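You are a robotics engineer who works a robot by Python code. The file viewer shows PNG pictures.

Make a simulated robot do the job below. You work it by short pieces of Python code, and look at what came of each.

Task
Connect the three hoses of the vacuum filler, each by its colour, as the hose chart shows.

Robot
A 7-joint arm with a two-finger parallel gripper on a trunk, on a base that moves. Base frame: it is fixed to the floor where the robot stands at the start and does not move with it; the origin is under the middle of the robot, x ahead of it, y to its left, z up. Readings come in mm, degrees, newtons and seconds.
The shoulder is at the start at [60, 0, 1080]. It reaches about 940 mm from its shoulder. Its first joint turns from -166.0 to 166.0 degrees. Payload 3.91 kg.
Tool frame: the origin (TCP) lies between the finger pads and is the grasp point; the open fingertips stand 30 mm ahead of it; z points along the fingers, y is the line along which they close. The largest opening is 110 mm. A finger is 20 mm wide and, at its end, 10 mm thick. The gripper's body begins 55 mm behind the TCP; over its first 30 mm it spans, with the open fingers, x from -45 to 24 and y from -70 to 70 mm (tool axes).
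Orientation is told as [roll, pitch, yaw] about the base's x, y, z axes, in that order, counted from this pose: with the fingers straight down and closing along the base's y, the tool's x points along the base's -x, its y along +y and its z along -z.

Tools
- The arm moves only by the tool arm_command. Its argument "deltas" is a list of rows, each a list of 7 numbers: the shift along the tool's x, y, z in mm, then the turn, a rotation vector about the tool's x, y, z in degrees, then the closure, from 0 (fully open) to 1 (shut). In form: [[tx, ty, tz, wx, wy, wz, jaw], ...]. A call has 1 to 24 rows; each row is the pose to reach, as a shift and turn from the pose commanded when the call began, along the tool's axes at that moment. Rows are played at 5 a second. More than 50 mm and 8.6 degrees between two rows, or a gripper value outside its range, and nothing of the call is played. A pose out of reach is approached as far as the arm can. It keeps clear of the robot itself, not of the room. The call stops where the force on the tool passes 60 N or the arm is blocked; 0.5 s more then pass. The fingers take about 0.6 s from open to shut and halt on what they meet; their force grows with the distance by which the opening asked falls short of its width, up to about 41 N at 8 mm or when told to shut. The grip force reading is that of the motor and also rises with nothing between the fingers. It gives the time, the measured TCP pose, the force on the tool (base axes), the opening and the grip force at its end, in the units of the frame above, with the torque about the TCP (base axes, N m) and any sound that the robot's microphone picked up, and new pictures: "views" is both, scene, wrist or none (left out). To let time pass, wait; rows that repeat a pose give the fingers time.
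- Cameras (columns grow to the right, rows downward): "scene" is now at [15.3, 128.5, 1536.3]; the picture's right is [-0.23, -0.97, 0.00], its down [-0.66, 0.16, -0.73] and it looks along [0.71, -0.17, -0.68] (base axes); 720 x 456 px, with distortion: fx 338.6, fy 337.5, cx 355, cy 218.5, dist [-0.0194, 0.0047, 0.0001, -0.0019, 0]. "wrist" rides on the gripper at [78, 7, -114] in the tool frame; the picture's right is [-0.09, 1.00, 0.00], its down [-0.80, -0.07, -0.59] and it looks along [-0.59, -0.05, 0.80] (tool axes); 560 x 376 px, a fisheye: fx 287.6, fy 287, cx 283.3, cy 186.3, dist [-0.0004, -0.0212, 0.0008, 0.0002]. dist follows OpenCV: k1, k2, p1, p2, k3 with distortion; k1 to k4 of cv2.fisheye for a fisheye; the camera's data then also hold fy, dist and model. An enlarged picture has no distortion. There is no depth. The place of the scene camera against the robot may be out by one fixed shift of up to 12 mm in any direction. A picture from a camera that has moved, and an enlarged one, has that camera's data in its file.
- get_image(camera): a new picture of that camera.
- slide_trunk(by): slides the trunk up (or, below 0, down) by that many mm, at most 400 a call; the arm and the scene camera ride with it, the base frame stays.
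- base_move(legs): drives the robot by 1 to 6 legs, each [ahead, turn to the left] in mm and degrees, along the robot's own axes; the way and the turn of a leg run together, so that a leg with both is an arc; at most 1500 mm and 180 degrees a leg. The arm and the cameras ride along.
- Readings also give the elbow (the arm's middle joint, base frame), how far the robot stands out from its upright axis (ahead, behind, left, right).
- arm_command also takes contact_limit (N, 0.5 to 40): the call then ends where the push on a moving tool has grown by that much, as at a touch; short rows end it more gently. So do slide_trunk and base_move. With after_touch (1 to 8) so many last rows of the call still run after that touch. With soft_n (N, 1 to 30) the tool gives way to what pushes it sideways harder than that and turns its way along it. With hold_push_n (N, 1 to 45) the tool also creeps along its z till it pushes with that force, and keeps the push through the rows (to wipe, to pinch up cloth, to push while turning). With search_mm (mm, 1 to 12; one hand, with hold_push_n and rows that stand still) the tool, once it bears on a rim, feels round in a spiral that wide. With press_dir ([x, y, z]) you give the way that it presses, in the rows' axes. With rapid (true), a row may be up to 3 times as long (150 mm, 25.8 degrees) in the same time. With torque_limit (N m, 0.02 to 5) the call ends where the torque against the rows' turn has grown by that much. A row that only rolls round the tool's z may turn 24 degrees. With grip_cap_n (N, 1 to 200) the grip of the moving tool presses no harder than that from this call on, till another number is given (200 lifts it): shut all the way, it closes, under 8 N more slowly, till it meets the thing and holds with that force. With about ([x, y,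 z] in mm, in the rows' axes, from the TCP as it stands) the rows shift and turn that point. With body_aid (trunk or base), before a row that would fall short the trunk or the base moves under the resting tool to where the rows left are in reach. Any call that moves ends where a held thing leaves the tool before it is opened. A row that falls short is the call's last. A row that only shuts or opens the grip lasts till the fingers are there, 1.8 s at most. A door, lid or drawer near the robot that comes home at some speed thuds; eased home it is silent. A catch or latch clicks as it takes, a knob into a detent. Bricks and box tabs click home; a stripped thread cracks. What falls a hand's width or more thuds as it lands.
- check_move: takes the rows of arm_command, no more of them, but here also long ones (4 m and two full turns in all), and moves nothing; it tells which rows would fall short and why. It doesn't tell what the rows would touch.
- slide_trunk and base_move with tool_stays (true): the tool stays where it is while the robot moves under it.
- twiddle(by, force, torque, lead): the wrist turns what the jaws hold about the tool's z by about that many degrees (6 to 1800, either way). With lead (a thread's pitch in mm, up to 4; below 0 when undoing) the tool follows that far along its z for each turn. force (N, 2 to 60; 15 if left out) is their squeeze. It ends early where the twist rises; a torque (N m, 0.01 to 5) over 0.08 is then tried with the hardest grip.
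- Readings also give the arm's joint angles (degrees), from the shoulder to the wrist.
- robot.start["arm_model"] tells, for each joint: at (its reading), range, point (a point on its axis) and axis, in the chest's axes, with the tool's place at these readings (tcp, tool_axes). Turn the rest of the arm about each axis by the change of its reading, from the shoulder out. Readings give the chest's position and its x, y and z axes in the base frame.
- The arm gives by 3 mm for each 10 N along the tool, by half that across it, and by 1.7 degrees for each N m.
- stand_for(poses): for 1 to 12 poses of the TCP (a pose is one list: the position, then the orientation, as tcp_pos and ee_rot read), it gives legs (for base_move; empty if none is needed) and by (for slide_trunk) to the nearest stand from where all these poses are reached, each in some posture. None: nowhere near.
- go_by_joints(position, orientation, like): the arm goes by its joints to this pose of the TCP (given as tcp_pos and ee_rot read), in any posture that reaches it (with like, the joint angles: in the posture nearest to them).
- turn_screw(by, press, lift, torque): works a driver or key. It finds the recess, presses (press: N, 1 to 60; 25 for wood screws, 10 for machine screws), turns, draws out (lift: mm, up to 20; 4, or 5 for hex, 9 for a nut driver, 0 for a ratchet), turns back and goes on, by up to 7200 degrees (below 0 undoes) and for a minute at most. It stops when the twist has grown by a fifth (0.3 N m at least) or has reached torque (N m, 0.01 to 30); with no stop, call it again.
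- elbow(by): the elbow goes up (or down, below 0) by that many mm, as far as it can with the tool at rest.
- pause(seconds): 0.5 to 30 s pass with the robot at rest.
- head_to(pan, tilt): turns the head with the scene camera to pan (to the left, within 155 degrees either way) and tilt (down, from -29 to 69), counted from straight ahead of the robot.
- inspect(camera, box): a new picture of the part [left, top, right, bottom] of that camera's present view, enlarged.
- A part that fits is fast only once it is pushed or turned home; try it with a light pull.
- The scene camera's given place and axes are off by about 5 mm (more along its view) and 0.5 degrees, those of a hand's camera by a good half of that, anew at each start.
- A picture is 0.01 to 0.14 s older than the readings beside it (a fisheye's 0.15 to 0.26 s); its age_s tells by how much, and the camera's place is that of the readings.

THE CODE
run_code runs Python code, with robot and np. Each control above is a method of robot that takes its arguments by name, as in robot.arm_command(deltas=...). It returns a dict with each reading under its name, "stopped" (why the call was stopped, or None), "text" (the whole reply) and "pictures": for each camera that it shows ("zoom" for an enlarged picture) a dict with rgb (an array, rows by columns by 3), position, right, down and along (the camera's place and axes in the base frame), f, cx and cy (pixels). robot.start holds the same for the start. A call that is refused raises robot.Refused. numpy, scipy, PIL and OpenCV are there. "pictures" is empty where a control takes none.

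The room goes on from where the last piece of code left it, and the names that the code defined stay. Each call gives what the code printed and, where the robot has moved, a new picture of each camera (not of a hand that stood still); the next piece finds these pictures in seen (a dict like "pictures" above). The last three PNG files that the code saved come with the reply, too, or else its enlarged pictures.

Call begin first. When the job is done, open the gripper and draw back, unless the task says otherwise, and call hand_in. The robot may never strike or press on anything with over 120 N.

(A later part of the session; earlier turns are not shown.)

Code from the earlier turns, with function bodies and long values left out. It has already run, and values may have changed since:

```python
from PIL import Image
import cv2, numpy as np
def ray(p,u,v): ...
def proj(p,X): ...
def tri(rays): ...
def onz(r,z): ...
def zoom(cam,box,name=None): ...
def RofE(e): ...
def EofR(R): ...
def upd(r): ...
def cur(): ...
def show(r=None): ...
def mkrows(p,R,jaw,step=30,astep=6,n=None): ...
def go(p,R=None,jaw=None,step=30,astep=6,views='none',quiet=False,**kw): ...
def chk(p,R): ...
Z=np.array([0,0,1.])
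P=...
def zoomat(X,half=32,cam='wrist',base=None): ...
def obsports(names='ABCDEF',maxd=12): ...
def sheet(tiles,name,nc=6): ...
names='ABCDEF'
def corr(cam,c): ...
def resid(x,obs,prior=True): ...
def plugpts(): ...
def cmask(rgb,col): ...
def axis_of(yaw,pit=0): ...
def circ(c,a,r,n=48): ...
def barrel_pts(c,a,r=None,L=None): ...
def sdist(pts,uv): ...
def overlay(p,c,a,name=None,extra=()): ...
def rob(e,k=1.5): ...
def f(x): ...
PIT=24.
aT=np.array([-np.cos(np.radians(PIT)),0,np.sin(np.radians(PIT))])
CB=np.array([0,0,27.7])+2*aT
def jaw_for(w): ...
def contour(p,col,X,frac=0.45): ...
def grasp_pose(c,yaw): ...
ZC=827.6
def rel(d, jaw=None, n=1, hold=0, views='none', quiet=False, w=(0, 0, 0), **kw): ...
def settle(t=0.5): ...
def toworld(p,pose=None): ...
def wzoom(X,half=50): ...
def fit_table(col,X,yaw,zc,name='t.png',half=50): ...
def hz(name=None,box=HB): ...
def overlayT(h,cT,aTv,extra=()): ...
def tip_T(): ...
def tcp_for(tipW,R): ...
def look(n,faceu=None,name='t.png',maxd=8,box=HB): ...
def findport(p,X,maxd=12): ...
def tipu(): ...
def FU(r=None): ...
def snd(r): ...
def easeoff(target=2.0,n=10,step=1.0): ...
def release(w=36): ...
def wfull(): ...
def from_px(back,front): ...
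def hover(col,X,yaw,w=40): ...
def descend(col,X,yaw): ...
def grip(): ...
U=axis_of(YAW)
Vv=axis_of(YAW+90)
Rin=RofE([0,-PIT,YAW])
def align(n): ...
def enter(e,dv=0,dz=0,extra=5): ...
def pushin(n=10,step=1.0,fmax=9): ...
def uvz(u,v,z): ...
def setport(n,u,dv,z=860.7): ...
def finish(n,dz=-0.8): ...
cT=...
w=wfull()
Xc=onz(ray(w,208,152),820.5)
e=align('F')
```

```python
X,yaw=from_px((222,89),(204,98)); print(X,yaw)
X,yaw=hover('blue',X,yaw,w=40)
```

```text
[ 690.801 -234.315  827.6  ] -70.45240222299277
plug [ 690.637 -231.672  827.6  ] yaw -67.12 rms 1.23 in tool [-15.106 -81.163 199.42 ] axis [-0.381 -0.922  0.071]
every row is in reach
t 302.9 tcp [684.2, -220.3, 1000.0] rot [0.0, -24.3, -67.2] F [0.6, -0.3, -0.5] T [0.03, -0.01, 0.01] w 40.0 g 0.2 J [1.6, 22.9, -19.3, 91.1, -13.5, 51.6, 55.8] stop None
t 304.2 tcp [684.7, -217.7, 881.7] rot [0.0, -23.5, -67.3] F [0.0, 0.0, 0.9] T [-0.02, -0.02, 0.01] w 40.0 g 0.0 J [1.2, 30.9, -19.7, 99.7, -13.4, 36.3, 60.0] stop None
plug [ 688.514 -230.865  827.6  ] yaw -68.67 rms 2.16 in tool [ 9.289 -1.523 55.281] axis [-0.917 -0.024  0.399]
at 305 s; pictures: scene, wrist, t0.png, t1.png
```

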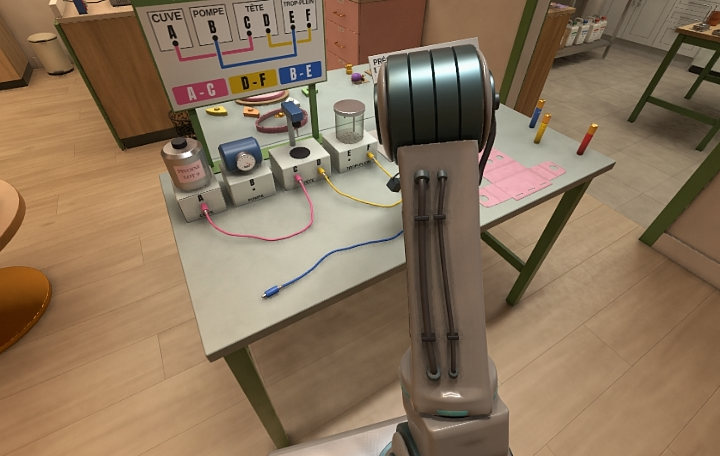

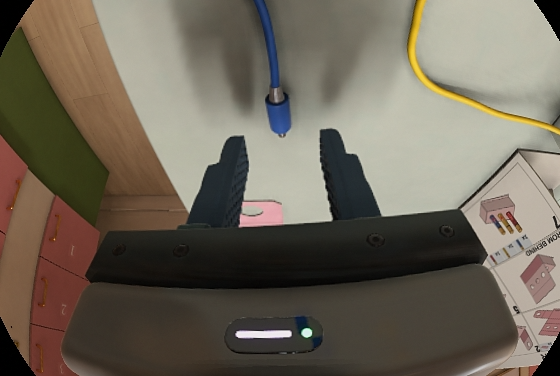

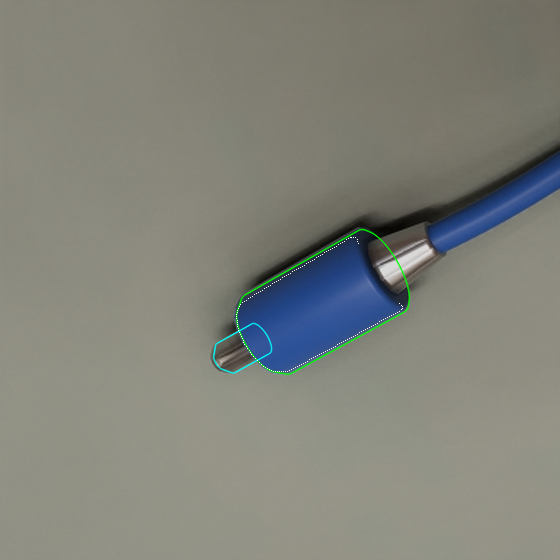

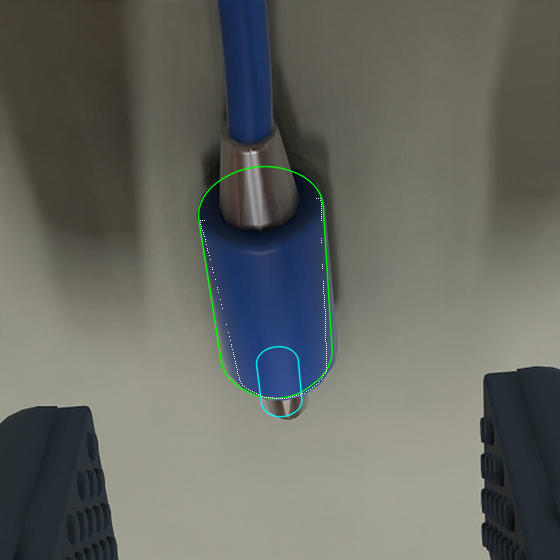

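```python
def cmask(rgb,col):
    x=cv2.GaussianBlur(rgb,(0,0),1.0).astype(float); R,G,B=x[...,0],x[...,1],x[...,2]; s=R+G+B+12
    if col=='pink': m=((R-G)/s>0.17)&((B-G)/s>-0.03)
    elif col=='yellow': m=((G-B)/s>0.17)&(R>G)&(R+G+B>70)
    else: m=((B-R)/s>0.07)&(B>22)
    return cv2.morphologyEx(m.astype(np.uint8),cv2.MORPH_OPEN,np.ones((5,5),np.uint8))
contour.__defaults__=(0.28,)
X,yaw,p=fit_table('blue',X,yaw,ZC,'t2.png')
c_=descend('blue',X,yaw)
if c_ is not None and np.linalg.norm(c_-CB)<2.5:
    cT=np.array([c_[0]-0.3,0.5,c_[2]+0.1]); grip()
```

```text
plug [ 688.853 -230.919  827.6  ] yaw -67.33 rms 0.99 in tool [ 9.123 -1.231 55.353] axis [-0.917 -0.001  0.399]
t 306.0 tcp [684.7, -217.8, 860.3] rot [0.1, -24.2, -67.2] F [1.0, 0.4, -0.5] T [-0.04, -0.04, 0.03] w 40.0 g 0.1 J [0.5, 32.9, -20.5, 101.1, -13.9, 32.7, 61.4] stop None
t 309.2 tcp [685.3, -217.5, 852.4] rot [0.0, -24.2, -67.2] F [-0.7, -0.1, 1.1] T [-0.04, -0.03, -0.04] w 40.0 g 0.1 J [0.4, 33.7, -20.6, 101.3, -13.9, 31.8, 61.8] stop stopped in row 11: the force on the tool changed by as much as was asked; the commanded pose now lies on the row's line, as far along as the tool got
touch z 852.4
plug [ 690.235 -232.714  827.1  ] yaw -67.13 rms 1.82 in tool [-2.908 -0.906 30.797] axis [-0.912  0.     0.41 ]
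shift [-0.02 -2.19 -1.7 ]
t 311.2 tcp [685.4, -221.1, 852.6] rot [0.1, -24.2, -67.2] F [0.1, -0.2, -0.6] T [0.01, 0.0, 0.02] w 40.0 g 0.1 J [0.7, 33.8, -20.5, 101.1, -13.8, 31.8, 61.4] stop None
plug [ 689.772 -233.022  827.6  ] yaw -67.03 rms 1.89 in tool [-1.276 -0.547 28.2  ] axis [-0.912  0.002  0.41 ]
t 314.9 tcp [685.5, -221.0, 852.4] rot [0.1, -24.2, -67.2] F [0.3, -0.6, 0.4] T [0.03, -0.01, 0.01] w 13.4 g 10.3 J [0.7, 33.8, -20.5, 101.1, -13.8, 31.8, 61.5] stop None
t 318.3 tcp [685.5, -220.4, 892.3] rot [0.1, -24.2, -67.2] F [-0.3, -0.1, 0.2] T [0.02, -0.02, -0.02] w 12.9 g 36.4 J [0.7, 30.1, -20.4, 99.3, -13.5, 37.0, 59.7] stop None
at 319 s; pictures: scene, wrist, t2.png, t0.png, t1.png
```

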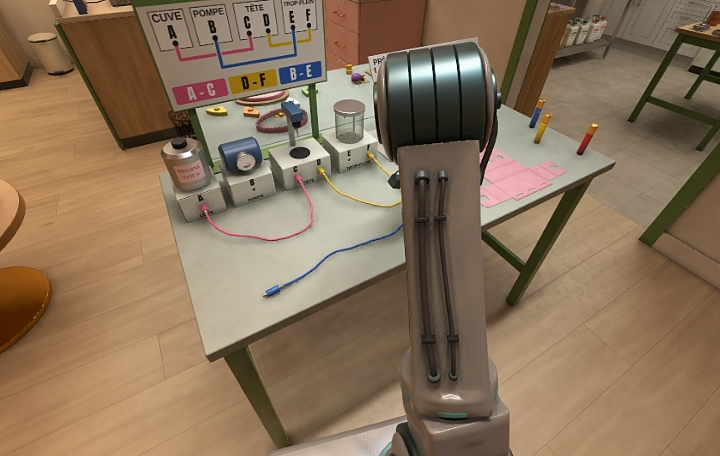

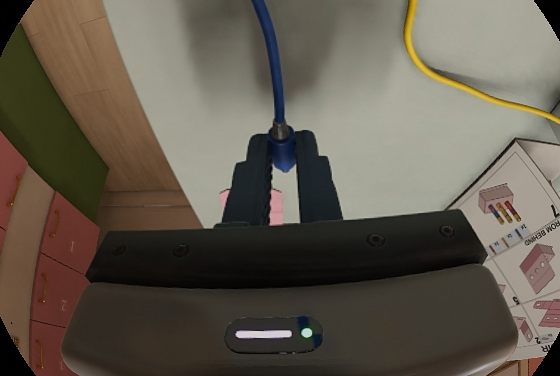

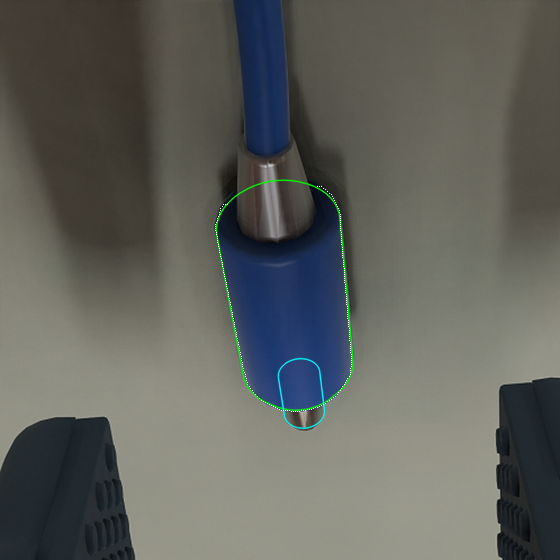

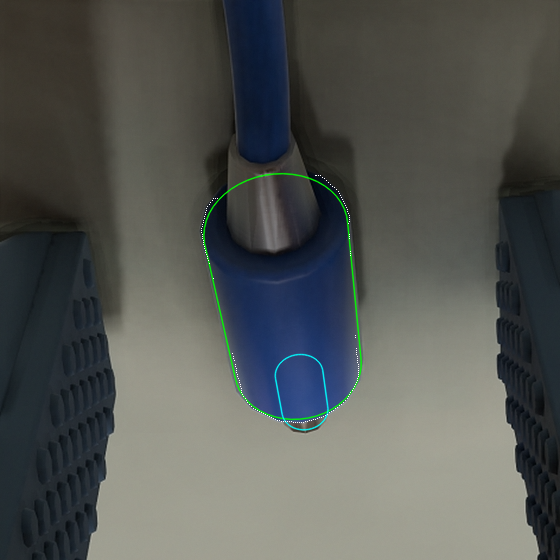

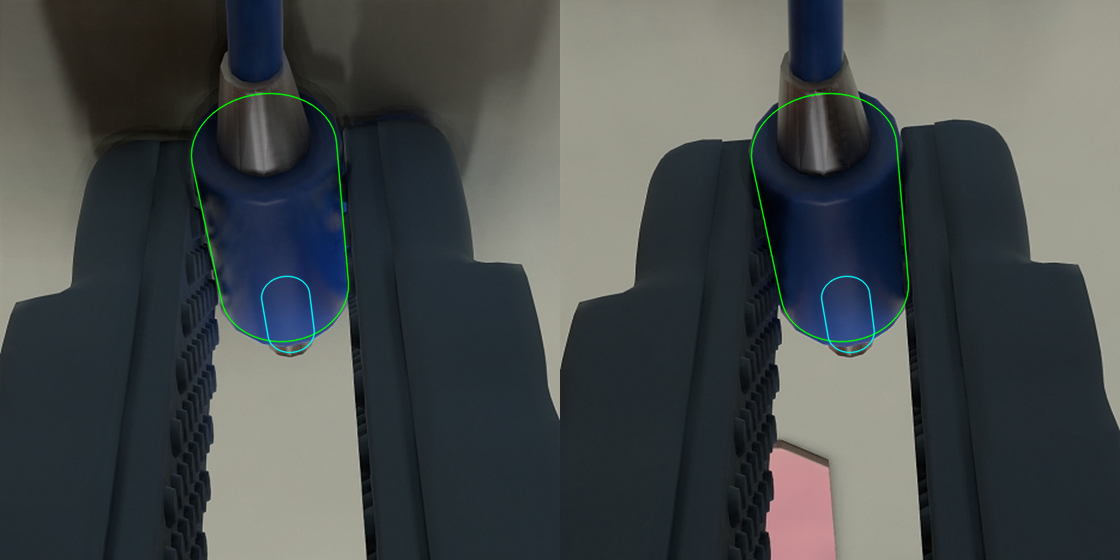

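```python
cT=cT+np.array([-0.4,0,-0.1])
setport('E',860.5,2.7,861.3); print(P['E']@Vv,P['F']@Vv)
go(uvz(610,-375,945),[0,-PIT,-50],step=12,astep=4)
go(uvz(710,-320,940),[0,-PIT,0],step=12,astep=4)
go(tcp_for(P['E']-U*60+Z*15,Rin),Rin,step=12,astep=4); settle(); show()
e=align('E')
```

```text
-307.0479486131069 -370.7187363723575
t 320.5 tcp [688.8, -191.8, 944.3] rot [-0.3, -23.8, -50.1] F [-0.5, 0.2, -0.1] T [-0.03, -0.03, -0.01] w 12.9 g 35.7 J [4.1, 23.0, -13.7, 99.7, -12.9, 38.8, 42.9] stop None
t 323.6 tcp [771.0, -115.9, 942.3] rot [0.1, -24.2, 0.3] F [0.1, -0.1, 0.3] T [-0.03, -0.01, -0.03] w 12.9 g 36.0 J [20.9, 29.4, 12.2, 90.0, -1.8, 37.5, -10.7] stop None
t 325.3 tcp [819.8, -84.8, 899.6] rot [-0.1, -23.9, 15.8] F [0.5, -0.7, 0.0] T [0.01, -0.02, -0.03] w 12.9 g 36.1 J [21.8, 39.9, 18.3, 80.0, -2.6, 39.6, -23.9] stop None
t 325.9 tcp [819.7, -84.7, 899.6] rot [0.0, -23.9, 15.7] F [-0.9, -0.3, 1.4] T [-0.01, 0.0, -0.02] w 12.9 g 36.4 J [21.8, 39.9, 18.3, 80.1, -2.6, 39.6, -23.8] stop None
port E [911.664 -59.443 860.459] size [6.87 5.94] err u,v,z [ 60.132  -1.28  -14.121] tip u 800.37
port E [911.209 -57.845 861.741] size [6.85 5.79] err u,v,z [23.182  0.612 -0.939] tip u 837.32
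port E [911.368 -58.405 861.688] size [6.78 5.71] err u,v,z [15.943  0.532  0.308] tip u 844.56
t 329.2 tcp [862.4, -73.3, 886.4] rot [0.0, -23.9, 15.7] F [0.7, -0.8, -0.4] T [0.03, -0.02, -0.01] w 12.9 g 36.6 J [17.8, 47.0, 16.8, 69.2, -3.9, 43.1, -22.0] stop None
at 329 s; pictures: scene, wrist, t0.png, t1.png
```

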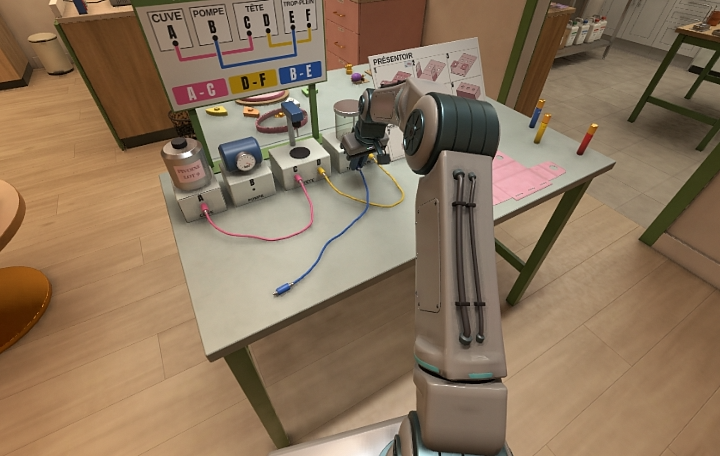

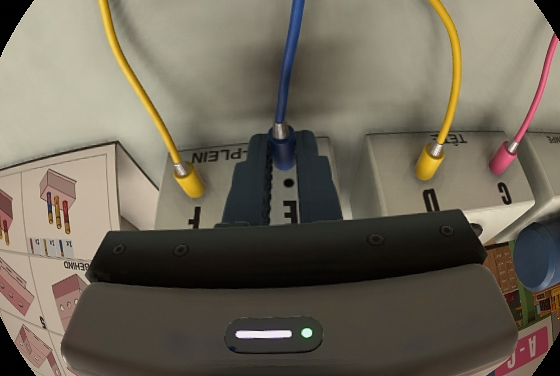

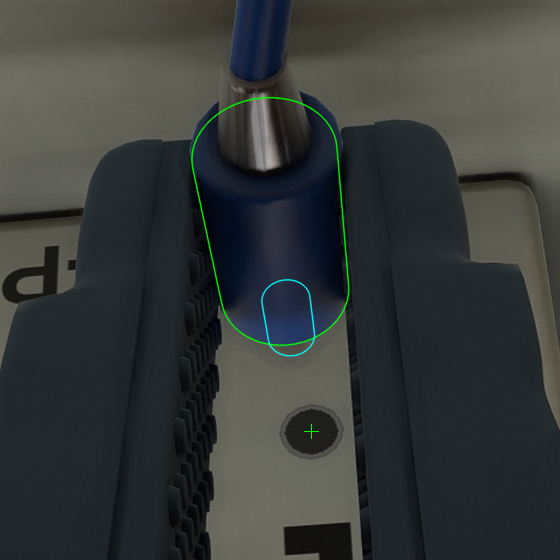

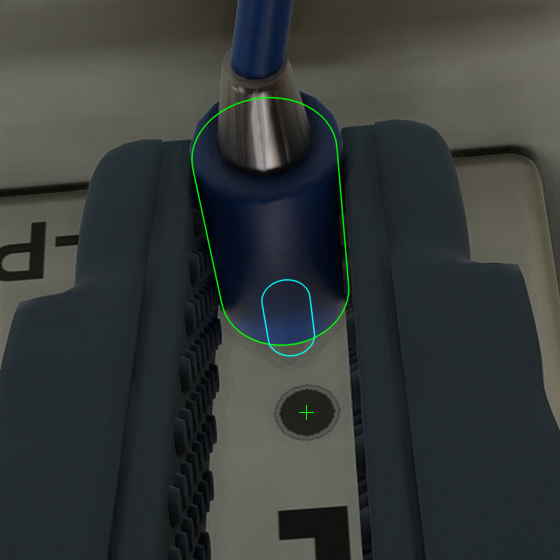

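```python
if not enter(e,0.4,0.0,extra=4):
    pushin(12); Image.fromarray(overlayT(hz(),cT,aT)).save('t2.png')
```

```text
t 334.0 tcp [880.7, -68.1, 884.9] rot [0.0, -23.7, 15.6] F [-3.5, -0.1, -1.6] T [-0.04, 0.15, 0.03] w 12.9 g 36.1 J [16.1, 50.1, 16.2, 63.1, -4.3, 46.0, -21.2] stop None
[]
tip u 863.8629201001102 [-2.666  1.591 -2.7  ]
0 tip u 866.0 F [-1.2  0.5 -2.5] [] []
1 tip u 866.0 F [-0.8  0.3 -3.1] [] []
2 tip u 869.0 F [-0.9  0.4 -3.3] [] []
3 tip u 869.4 F [-1.5  1.2 -2.9] [] []
4 tip u 868.9 F [-1.6  2.5 -2.4] [] []
5 tip u 870.1 F [-2.3  1.5 -3.3] [] []
6 tip u 870.8 F [-2.6  0.1 -4.3] ['heard: snap'] []
7 tip u 870.9 F [-5.4  2.2 -3.5] [] []
8 tip u 870.9 F [-9.   4.2 -3.3] [] []
9 tip u 871.2 F [-10.1   1.2  -2.3] [] []
at 347 s; pictures: scene, wrist, t1.png, t2.png
```

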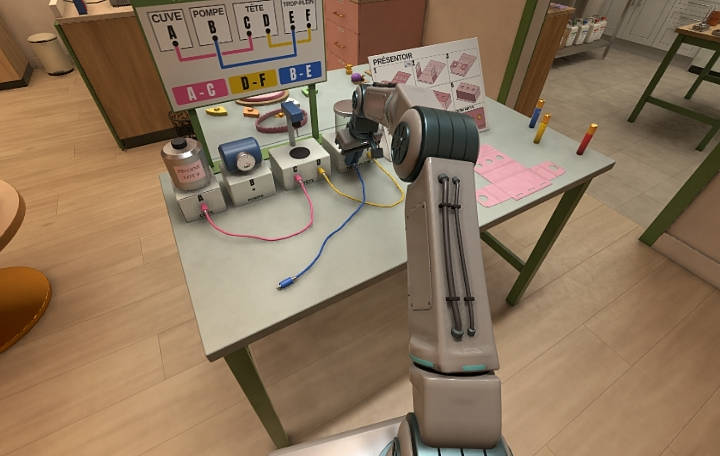

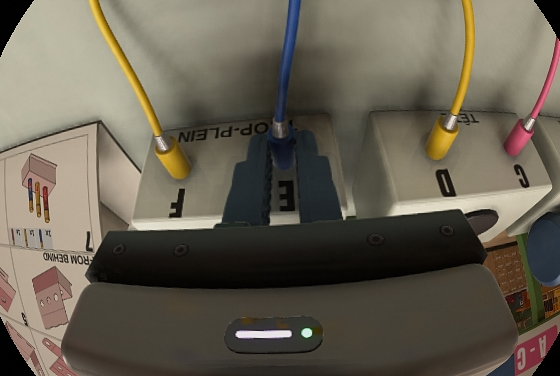

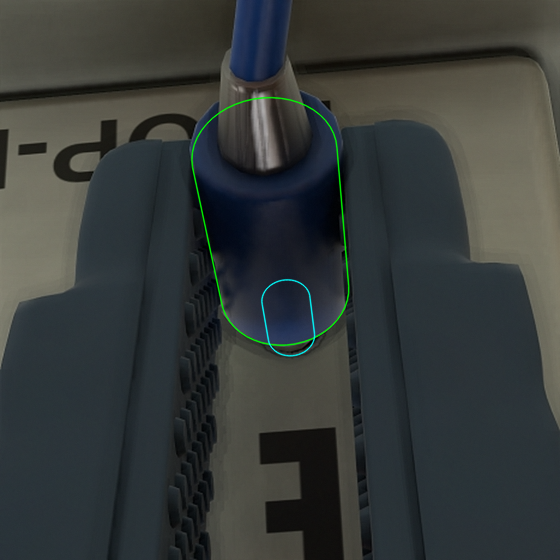

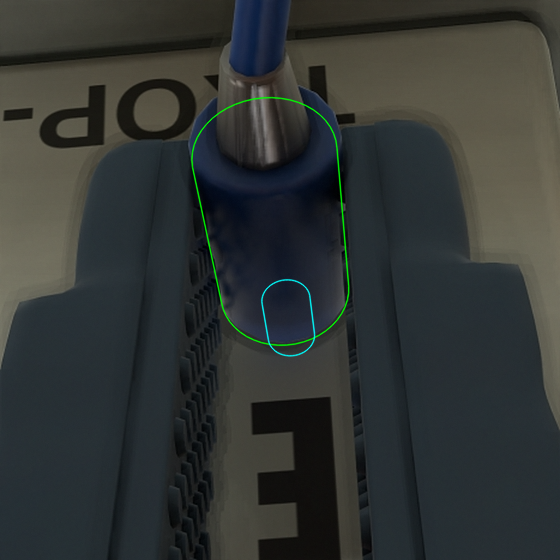

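```python
if finish('E',-0.7):
    go([530,130,990],[0,-10,70],jaw=0.0); settle()
```

```text
t 347.4 tcp [887.3, -66.8, 884.9] rot [0.1, -23.3, 15.9] F [-10.4, 0.0, -0.6] T [0.02, 0.26, 0.19] w 12.9 g 35.8 J [15.3, 51.7, 16.1, 59.9, -4.5, 48.0, -21.2] stop None
0 tip u 870.1 F [-7.1  1.7 -2.3] [] []
1 tip u 870.1 F [-3.6  2.  -2.8] [] []
2 tip u 870.1 F [-2.2  2.2 -1.7] [] []
3 tip u 870.1 F [ 0.3  2.7 -0.4] [] []
4 tip u 870.1 F [ 0.3  2.5 -0.6] [] []
5 tip u 870.0 F [ 3.2  2.3 -0.5] [] []
[]
t 357.8 tcp [887.2, -66.4, 884.5] rot [0.0, -24.1, 15.6] F [-0.2, 0.3, 1.0] T [-0.01, 0.0, 0.02] w 35.8 g 0.1 J [15.6, 51.1, 16.1, 61.2, -4.3, 46.5, -21.1] stop None
[]
t 359.3 tcp [869.0, -70.3, 925.8] rot [0.0, -24.1, 15.6] F [-0.5, 0.5, 0.1] T [-0.01, 0.03, 0.03] w 35.8 g 0.1 J [17.1, 45.9, 16.8, 64.3, -3.5, 48.7, -21.6] stop None
[]
t 360.6 tcp [823.1, -86.5, 965.0] rot [0.0, -24.2, 15.6] F [0.4, 0.2, 0.8] T [0.01, 0.0, 0.01] w 35.8 g 0.1 J [21.4, 36.8, 18.3, 74.2, -1.4, 48.1, -23.8] stop None
t 364.1 tcp [528.0, 130.9, 991.0] rot [0.0, -10.0, 70.4] F [-0.1, -0.3, 0.0] T [0.0, 0.0, -0.01] w 109.6 g 0.1 J [22.2, 1.6, 37.9, 117.7, 8.8, 55.5, -59.4] stop None
at 365 s; pictures: scene, wrist, t0.png
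```

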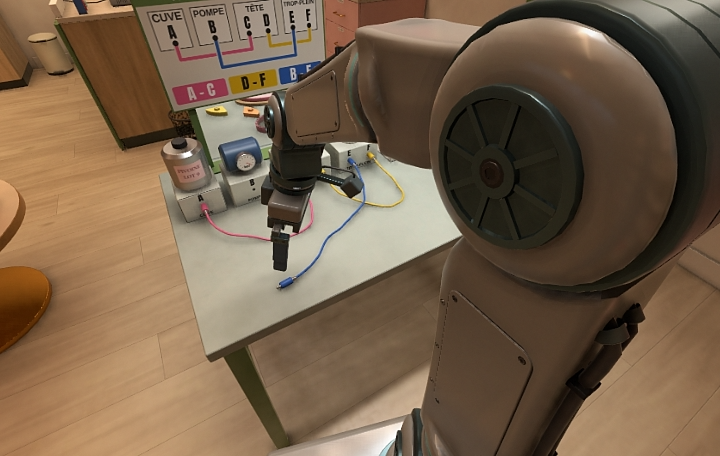

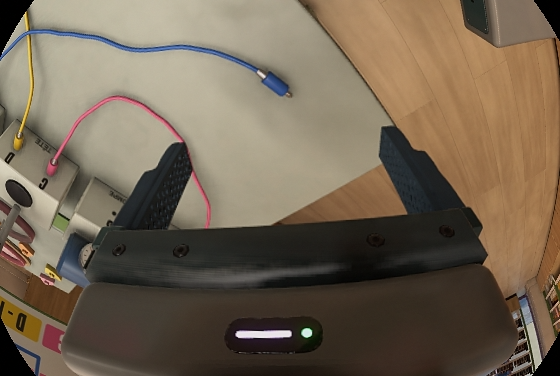

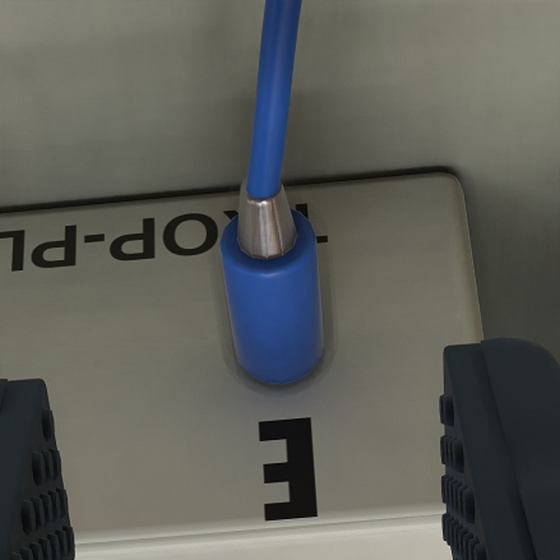

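```python
X,yaw=from_px((266,77),(286,92)); print(X,yaw,X@U,X@Vv)
X,yaw=hover('blue',X,yaw,w=40)
```

```text
[546.515 159.436 827.6  ] 113.66326222365797 569.2850316320627 3.613838298308289
plug [547.    158.762 827.6  ] yaw 112.88 rms 0.69 in tool [ -3.385  -8.794 166.909] axis [-0.725  0.676  0.129]
every row is in reach
t 366.6 tcp [552.7, 146.1, 992.0] rot [0.2, -23.9, 112.8] F [0.2, -0.3, -0.7] T [0.0, 0.02, -0.02] w 39.8 g 0.1 J [29.3, 14.7, 44.9, 108.2, 14.8, 65.6, -104.6] stop None
t 367.9 tcp [552.2, 147.4, 881.5] rot [0.1, -24.1, 112.7] F [-0.6, 0.9, 0.4] T [0.0, 0.0, 0.0] w 39.8 g 0.0 J [25.1, 25.0, 41.9, 116.5, 9.9, 48.6, -105.2] stop None
plug [544.409 157.718 827.6  ] yaw 112.71 rms 1.56 in tool [10.675  3.506 54.748] axis [-0.915  0.     0.404]
at 368 s; pictures: scene, wrist, t0.png, t1.png
```

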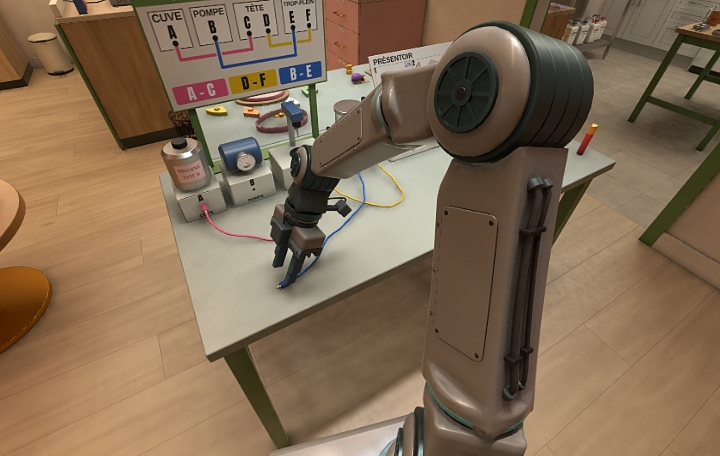

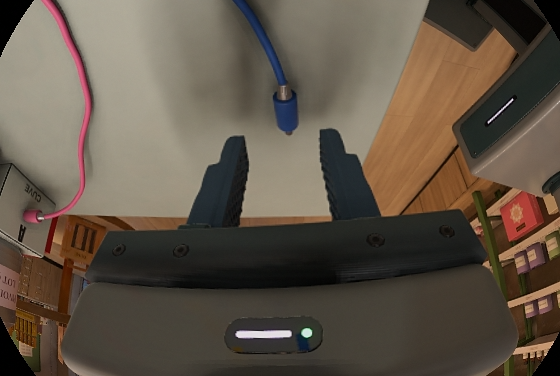

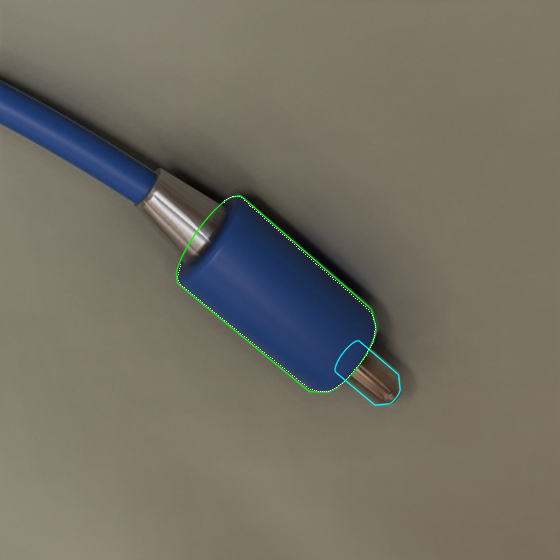

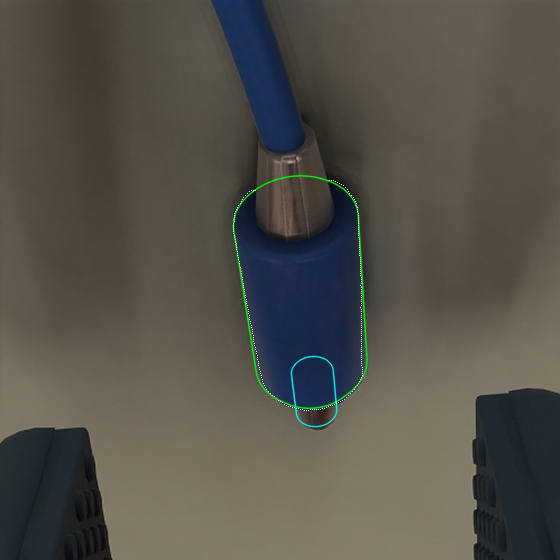

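```python
c_=descend('blue',X,yaw)
if c_ is not None and np.linalg.norm(c_-CB)<2.5:
    cT=np.array([c_[0]-0.3,0.5,c_[2]+0.1]); grip()
```

```text
t 369.8 tcp [549.2, 143.8, 859.3] rot [-0.4, -24.3, 113.0] F [0.4, 0.0, -0.1] T [-0.04, 0.01, -0.02] w 39.8 g 0.1 J [25.2, 27.0, 41.4, 118.5, 9.4, 44.8, -106.3] stop None
t 373.2 tcp [549.7, 143.3, 851.0] rot [-0.4, -24.3, 112.9] F [0.7, 0.1, 0.0] T [0.02, -0.01, 0.02] w 39.8 g 0.0 J [24.8, 28.0, 41.0, 118.7, 8.8, 43.7, -106.3] stop stopped in row 12: the force on the tool changed by as much as was asked; the commanded pose now lies on the row's line, as far along as the tool got
touch z 851.0
plug [543.896 158.825 827.5  ] yaw 112.94 rms 2.26 in tool [-2.947 -0.985 30.853] axis [-0.911  0.002  0.412]
shift [ 0.268  2.408 -1.7  ]
t 375.2 tcp [550.8, 146.5, 853.1] rot [-0.4, -24.3, 113.0] F [-0.8, 0.1, 0.1] T [-0.01, 0.0, 0.02] w 39.8 g 0.0 J [24.5, 28.0, 41.0, 118.6, 8.8, 43.6, -106.0] stop None
plug [544.685 158.529 827.9  ] yaw 112.04 rms 2.46 in tool [-1.935  1.22  28.516] axis [-0.911 -0.014  0.412]
t 378.9 tcp [550.6, 146.8, 852.7] rot [-0.4, -24.3, 113.0] F [1.2, -0.6, -0.2] T [0.01, -0.02, -0.01] w 13.6 g 10.8 J [24.4, 28.0, 41.0, 118.6, 8.8, 43.6, -105.9] stop None
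t 382.4 tcp [549.3, 146.9, 892.4] rot [-0.4, -24.3, 113.0] F [0.2, 0.5, 0.4] T [0.01, -0.01, -0.02] w 12.8 g 41.2 J [26.4, 23.5, 43.0, 116.8, 10.9, 49.4, -105.8] stop None
at 383 s; pictures: scene, wrist, t0.png, t1.png
```

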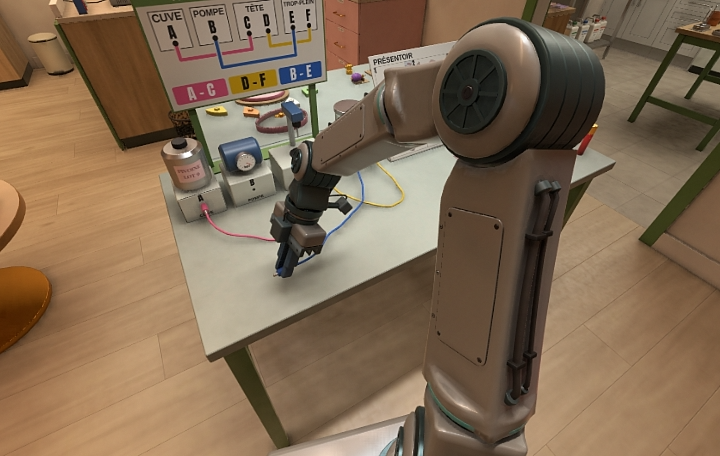

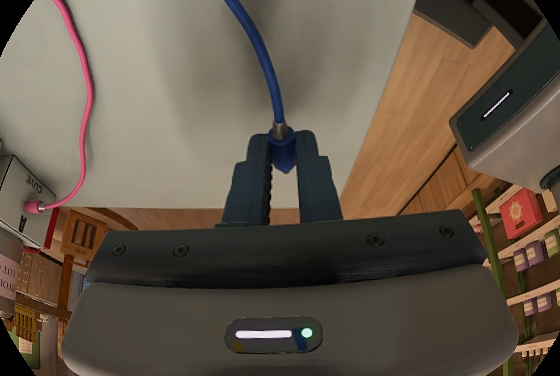

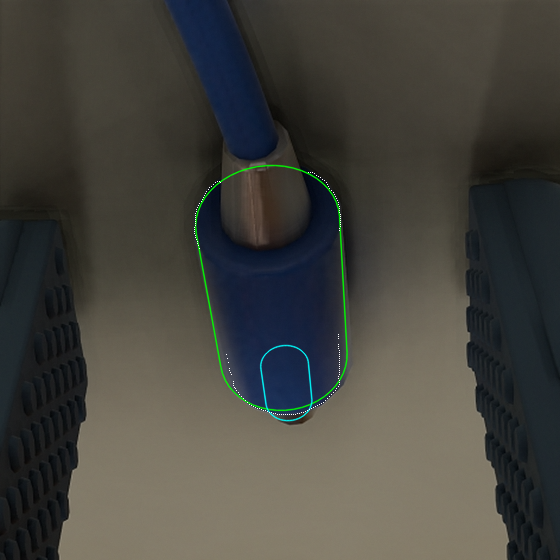

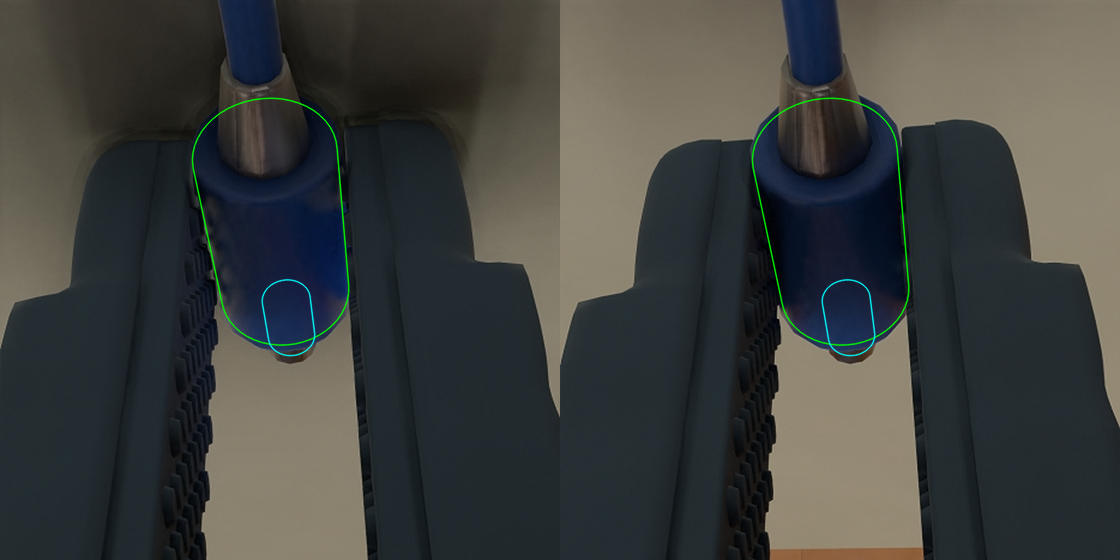

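```python
cT=cT+np.array([-0.8,0,-0.4])
setport('B',859.3,3.0,860.8); print(P['B']@Vv,P['A']@Vv,P['C']@Vv)
go(uvz(610,-35,930),[0,-PIT,85],step=12,astep=4)
go(uvz(700,-35,930),[0,-PIT,40],step=12,astep=4)
go(tcp_for(P['B']-U*60+Z*15,Rin),Rin,step=12,astep=4); settle(); show()
e=align('B')
```

```text
-28.88086119386082 96.16451795842575 -143.69260035875539
t 384.7 tcp [596.7, 133.7, 930.3] rot [0.1, -23.8, 84.9] F [-0.2, 0.5, -0.2] T [0.0, 0.01, 0.01] w 12.8 g 40.6 J [24.8, 18.7, 37.6, 113.2, 16.3, 46.3, -85.2] stop None
t 387.5 tcp [684.3, 156.9, 929.2] rot [0.1, -24.0, 40.0] F [0.2, 0.3, -0.3] T [0.01, -0.01, 0.02] w 12.8 g 40.7 J [2.4, 21.4, 18.8, 105.6, 6.8, 32.5, -31.3] stop None
t 389.3 tcp [738.7, 182.7, 900.5] rot [-0.1, -24.5, 16.1] F [0.2, -0.4, 0.2] T [0.03, -0.02, 0.02] w 12.8 g 41.0 J [-17.0, 29.5, 0.9, 96.7, -2.5, 29.4, 3.4] stop None
t 389.8 tcp [738.6, 182.8, 900.5] rot [-0.1, -24.5, 16.2] F [-0.3, -0.5, -0.3] T [0.02, -0.01, -0.01] w 12.8 g 41.2 J [-16.9, 29.4, 1.0, 96.7, -2.5, 29.4, 3.3] stop None
port B [833.848 209.351 860.997] size [6.9  5.99] err u,v,z [ 62.419  -1.185 -15.278] tip u 796.88
port B [833.984 208.876 860.48 ] size [6.84 5.87] err u,v,z [24.235  0.162 -0.416] tip u 835.06
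port B [834.229 208.015 859.572] size [6.77 5.72] err u,v,z [15.594  0.689  0.676] tip u 843.71
t 393.1 tcp [784.7, 192.8, 883.5] rot [0.1, -23.9, 15.6] F [-0.2, 0.2, 0.7] T [-0.01, -0.01, 0.01] w 12.8 g 40.9 J [-16.7, 37.0, 1.0, 86.2, -2.2, 32.8, 3.3] stop None
at 393 s; pictures: scene, wrist, t0.png, t1.png
```

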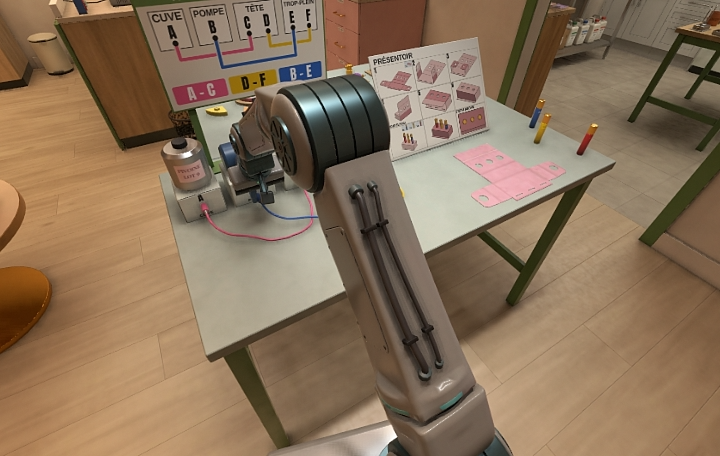

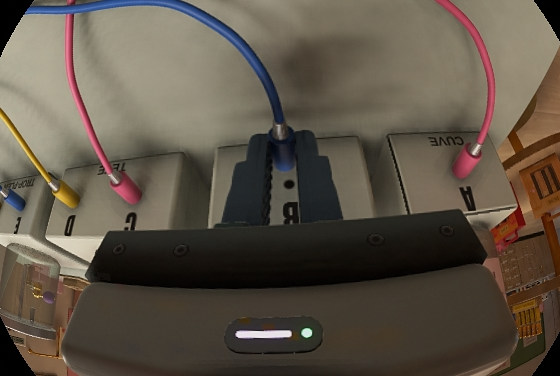

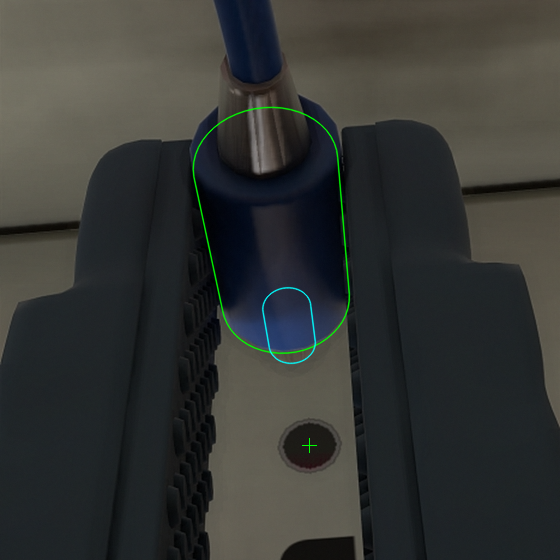

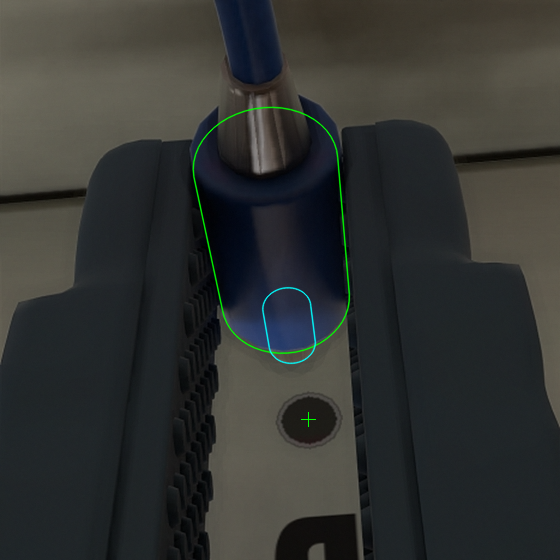

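```python
if not enter(e,0.5,0.2,extra=4):
    pushin(12); Image.fromarray(overlayT(hz(),cT,aT)).save('t2.png')
```

```text
t 398.0 tcp [803.5, 198.9, 884.1] rot [0.1, -23.7, 15.6] F [-2.3, 0.0, -2.9] T [0.0, 0.12, 0.05] w 12.8 g 40.7 J [-16.6, 39.9, 1.2, 80.7, -2.2, 35.7, 3.2] stop None
[]
tip u 863.4678960770086 [-1.842  1.564 -3.7  ]
0 tip u 864.6 F [-2.1  1.7 -3.4] [] []
1 tip u 866.2 F [-0.8 -1.  -3.4] [] []
2 tip u 867.1 F [-1.3 -0.5 -2.7] [] []
3 tip u 867.8 F [-1.4  0.6 -2.5] [] []
4 tip u 868.8 F [ 1.1  0.9 -1.5] ['heard: snap'] []
5 tip u 868.8 F [-2.8  1.5 -1.3] [] []
6 tip u 868.8 F [-5.3  1.1 -1.6] [] []
7 tip u 868.8 F [-5.5  0.6 -2. ] [] []
8 tip u 868.8 F [-11.3   0.    1.1] [] []
at 409 s; pictures: scene, wrist, t1.png, t2.png
```

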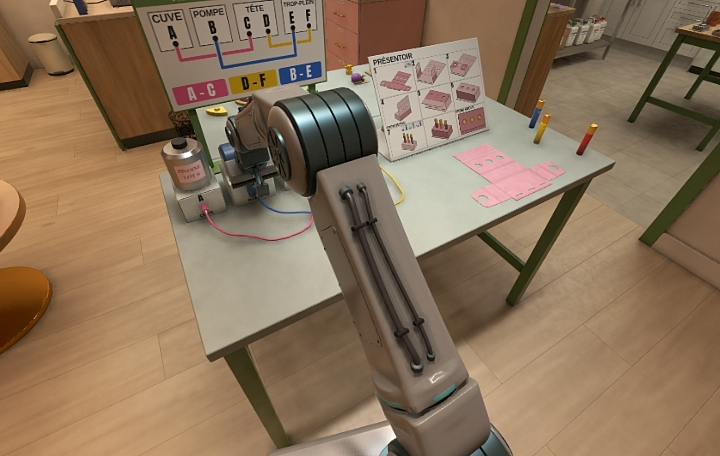

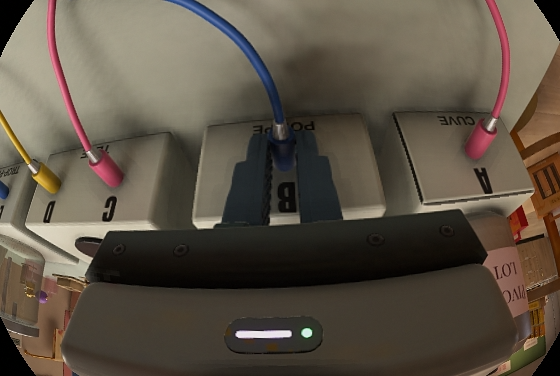

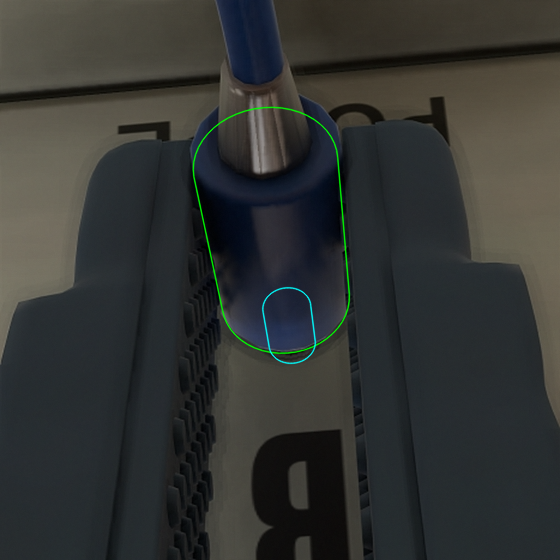

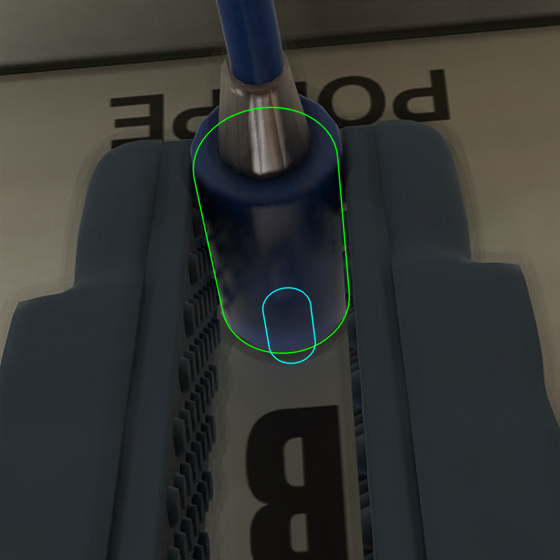

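```python
if finish('B',-0.3):
    go(uvz(740,-140,1010),[0,-20,16],jaw=0.0); settle()
    T=[]
    for n in names:
        T.append(cv2.resize(wzoom(P[n]-U*15,half=28)['rgb'][::-1,::-1].copy(),(400,400)))
    sheet(T,'t0.png',3)
    go([560,-260,1100],[0,-5,0]); r=upd(robot.pause(seconds=5)); show(); print(snd(r))
    zoom('scene',[165,125,425,260],'t1.png'); zoom('scene',[285,130,400,200],'t2.png')
```

```text
t 409.9 tcp [808.8, 201.0, 883.6] rot [0.0, -23.1, 15.8] F [-13.1, -2.2, 1.3] T [-0.07, 0.33, 0.11] w 12.8 g 40.7 J [-16.5, 41.2, 1.3, 78.3, -2.2, 37.3, 2.9] stop None
0 tip u 868.9 F [-7.8  1.7 -2.3] [] []
1 tip u 868.9 F [-6.   1.  -1.2] [] []
2 tip u 868.8 F [-4.7  2.3 -1.3] [] []
3 tip u 868.8 F [-2.4  0.9 -2.4] [] []
4 tip u 868.8 F [ 1.9  2.  -1.5] [] []
5 tip u 868.9 F [ 3.7  2.3 -1.2] [] []
[]
t 420.3 tcp [809.2, 200.9, 884.7] rot [-0.2, -24.1, 15.8] F [-0.1, 0.3, -1.2] T [-0.03, -0.01, 0.03] w 36.0 g 0.0 J [-16.8, 40.6, 1.0, 79.5, -2.5, 35.9, 3.2] stop None
[]
t 421.8 tcp [789.5, 195.6, 925.7] rot [-0.2, -24.1, 15.8] F [0.2, -0.6, 0.4] T [0.02, -0.01, 0.0] w 36.0 g 0.1 J [-16.8, 35.1, 1.1, 82.2, -2.4, 38.7, 3.2] stop None
[]
t 423.0 tcp [743.9, 180.8, 964.8] rot [-0.2, -24.1, 15.9] F [0.5, -0.1, 0.2] T [0.01, 0.01, 0.0] w 36.0 g 0.1 J [-16.7, 25.9, 1.3, 90.8, -2.3, 39.2, 3.1] stop None
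t 424.9 tcp [748.1, 67.8, 1011.1] rot [0.5, -19.8, 15.6] F [1.1, -0.5, 0.5] T [0.0, 0.0, -0.01] w 109.8 g 0.1 J [-3.1, 23.2, 2.8, 86.5, 3.7, 50.9, -12.2] stop None
t 428.4 tcp [561.7, -260.8, 1100.4] rot [-0.2, -5.2, 0.4] F [0.2, -0.6, -0.4] T [0.02, -0.01, -0.01] w 109.8 g 0.0 J [24.2, 11.8, -11.8, 86.3, 5.4, 77.8, -37.1] stop None
t 433.4 tcp [561.4, -260.9, 1100.5] rot [-0.2, -5.2, 0.5] F [-0.3, 0.8, -0.9] T [0.01, -0.02, -0.01] w 109.8 g 0.0 J [24.1, 11.8, -11.8, 86.4, 5.3, 77.8, -37.1] stop None
[]
at 433 s; pictures: scene, wrist, t0.png, t1.png, t2.png
```

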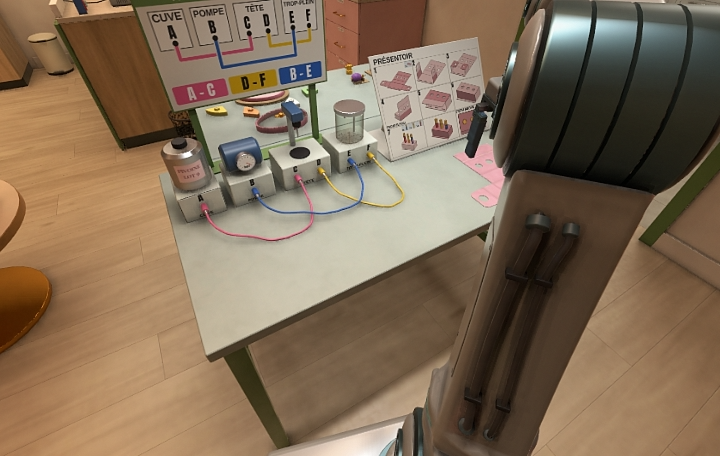

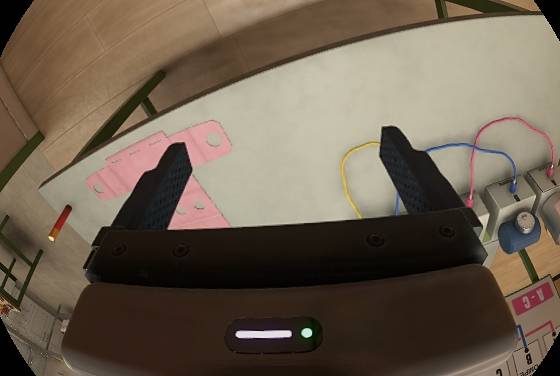

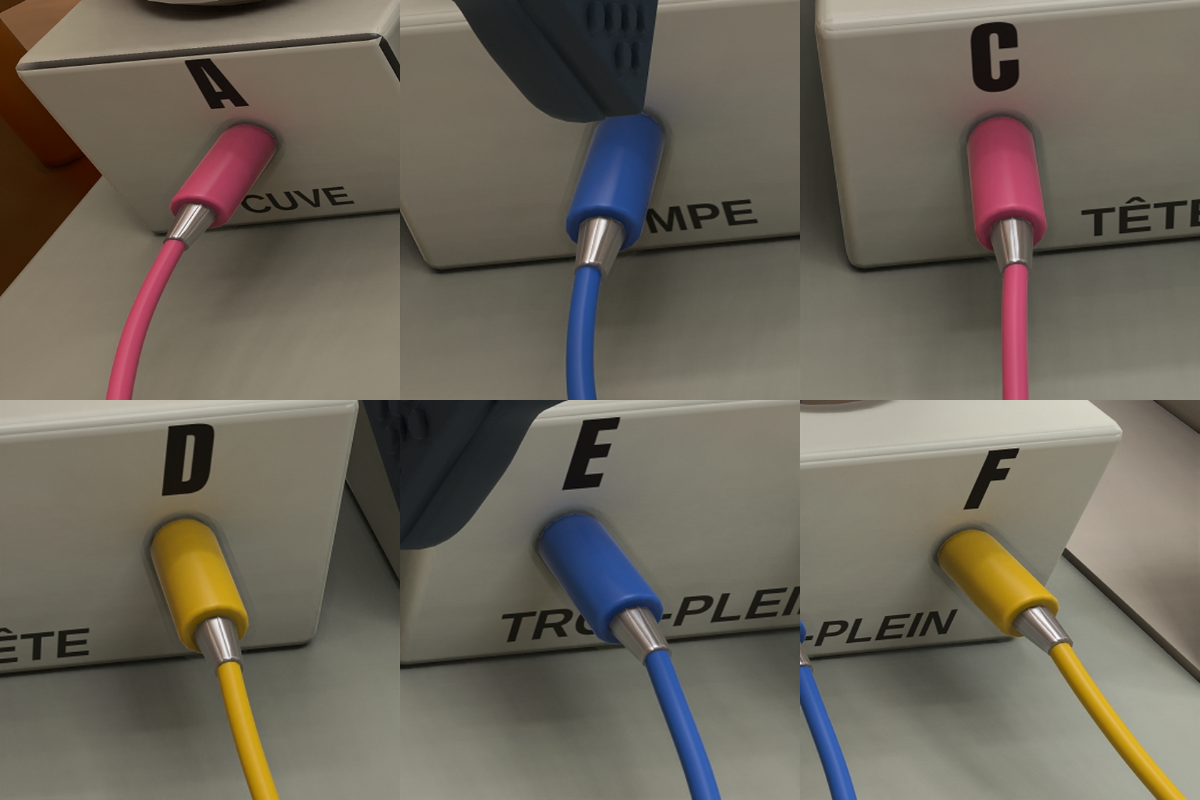

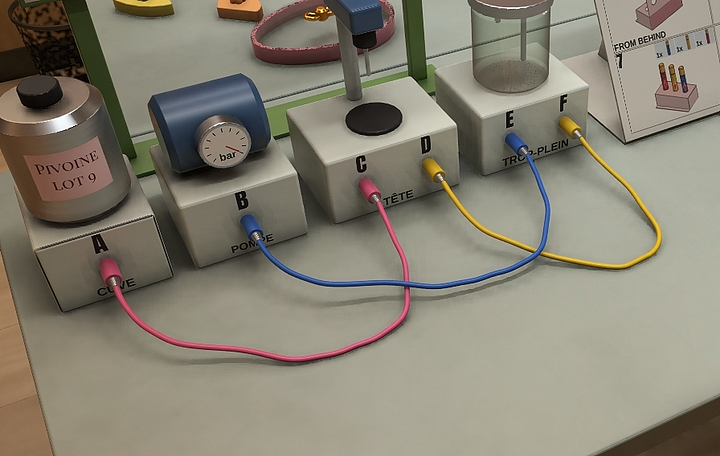

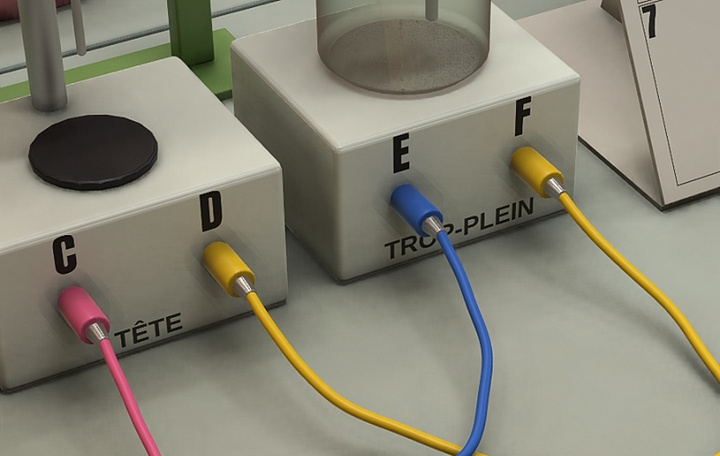

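Request:
hand_in()

```text
Handed in.
```

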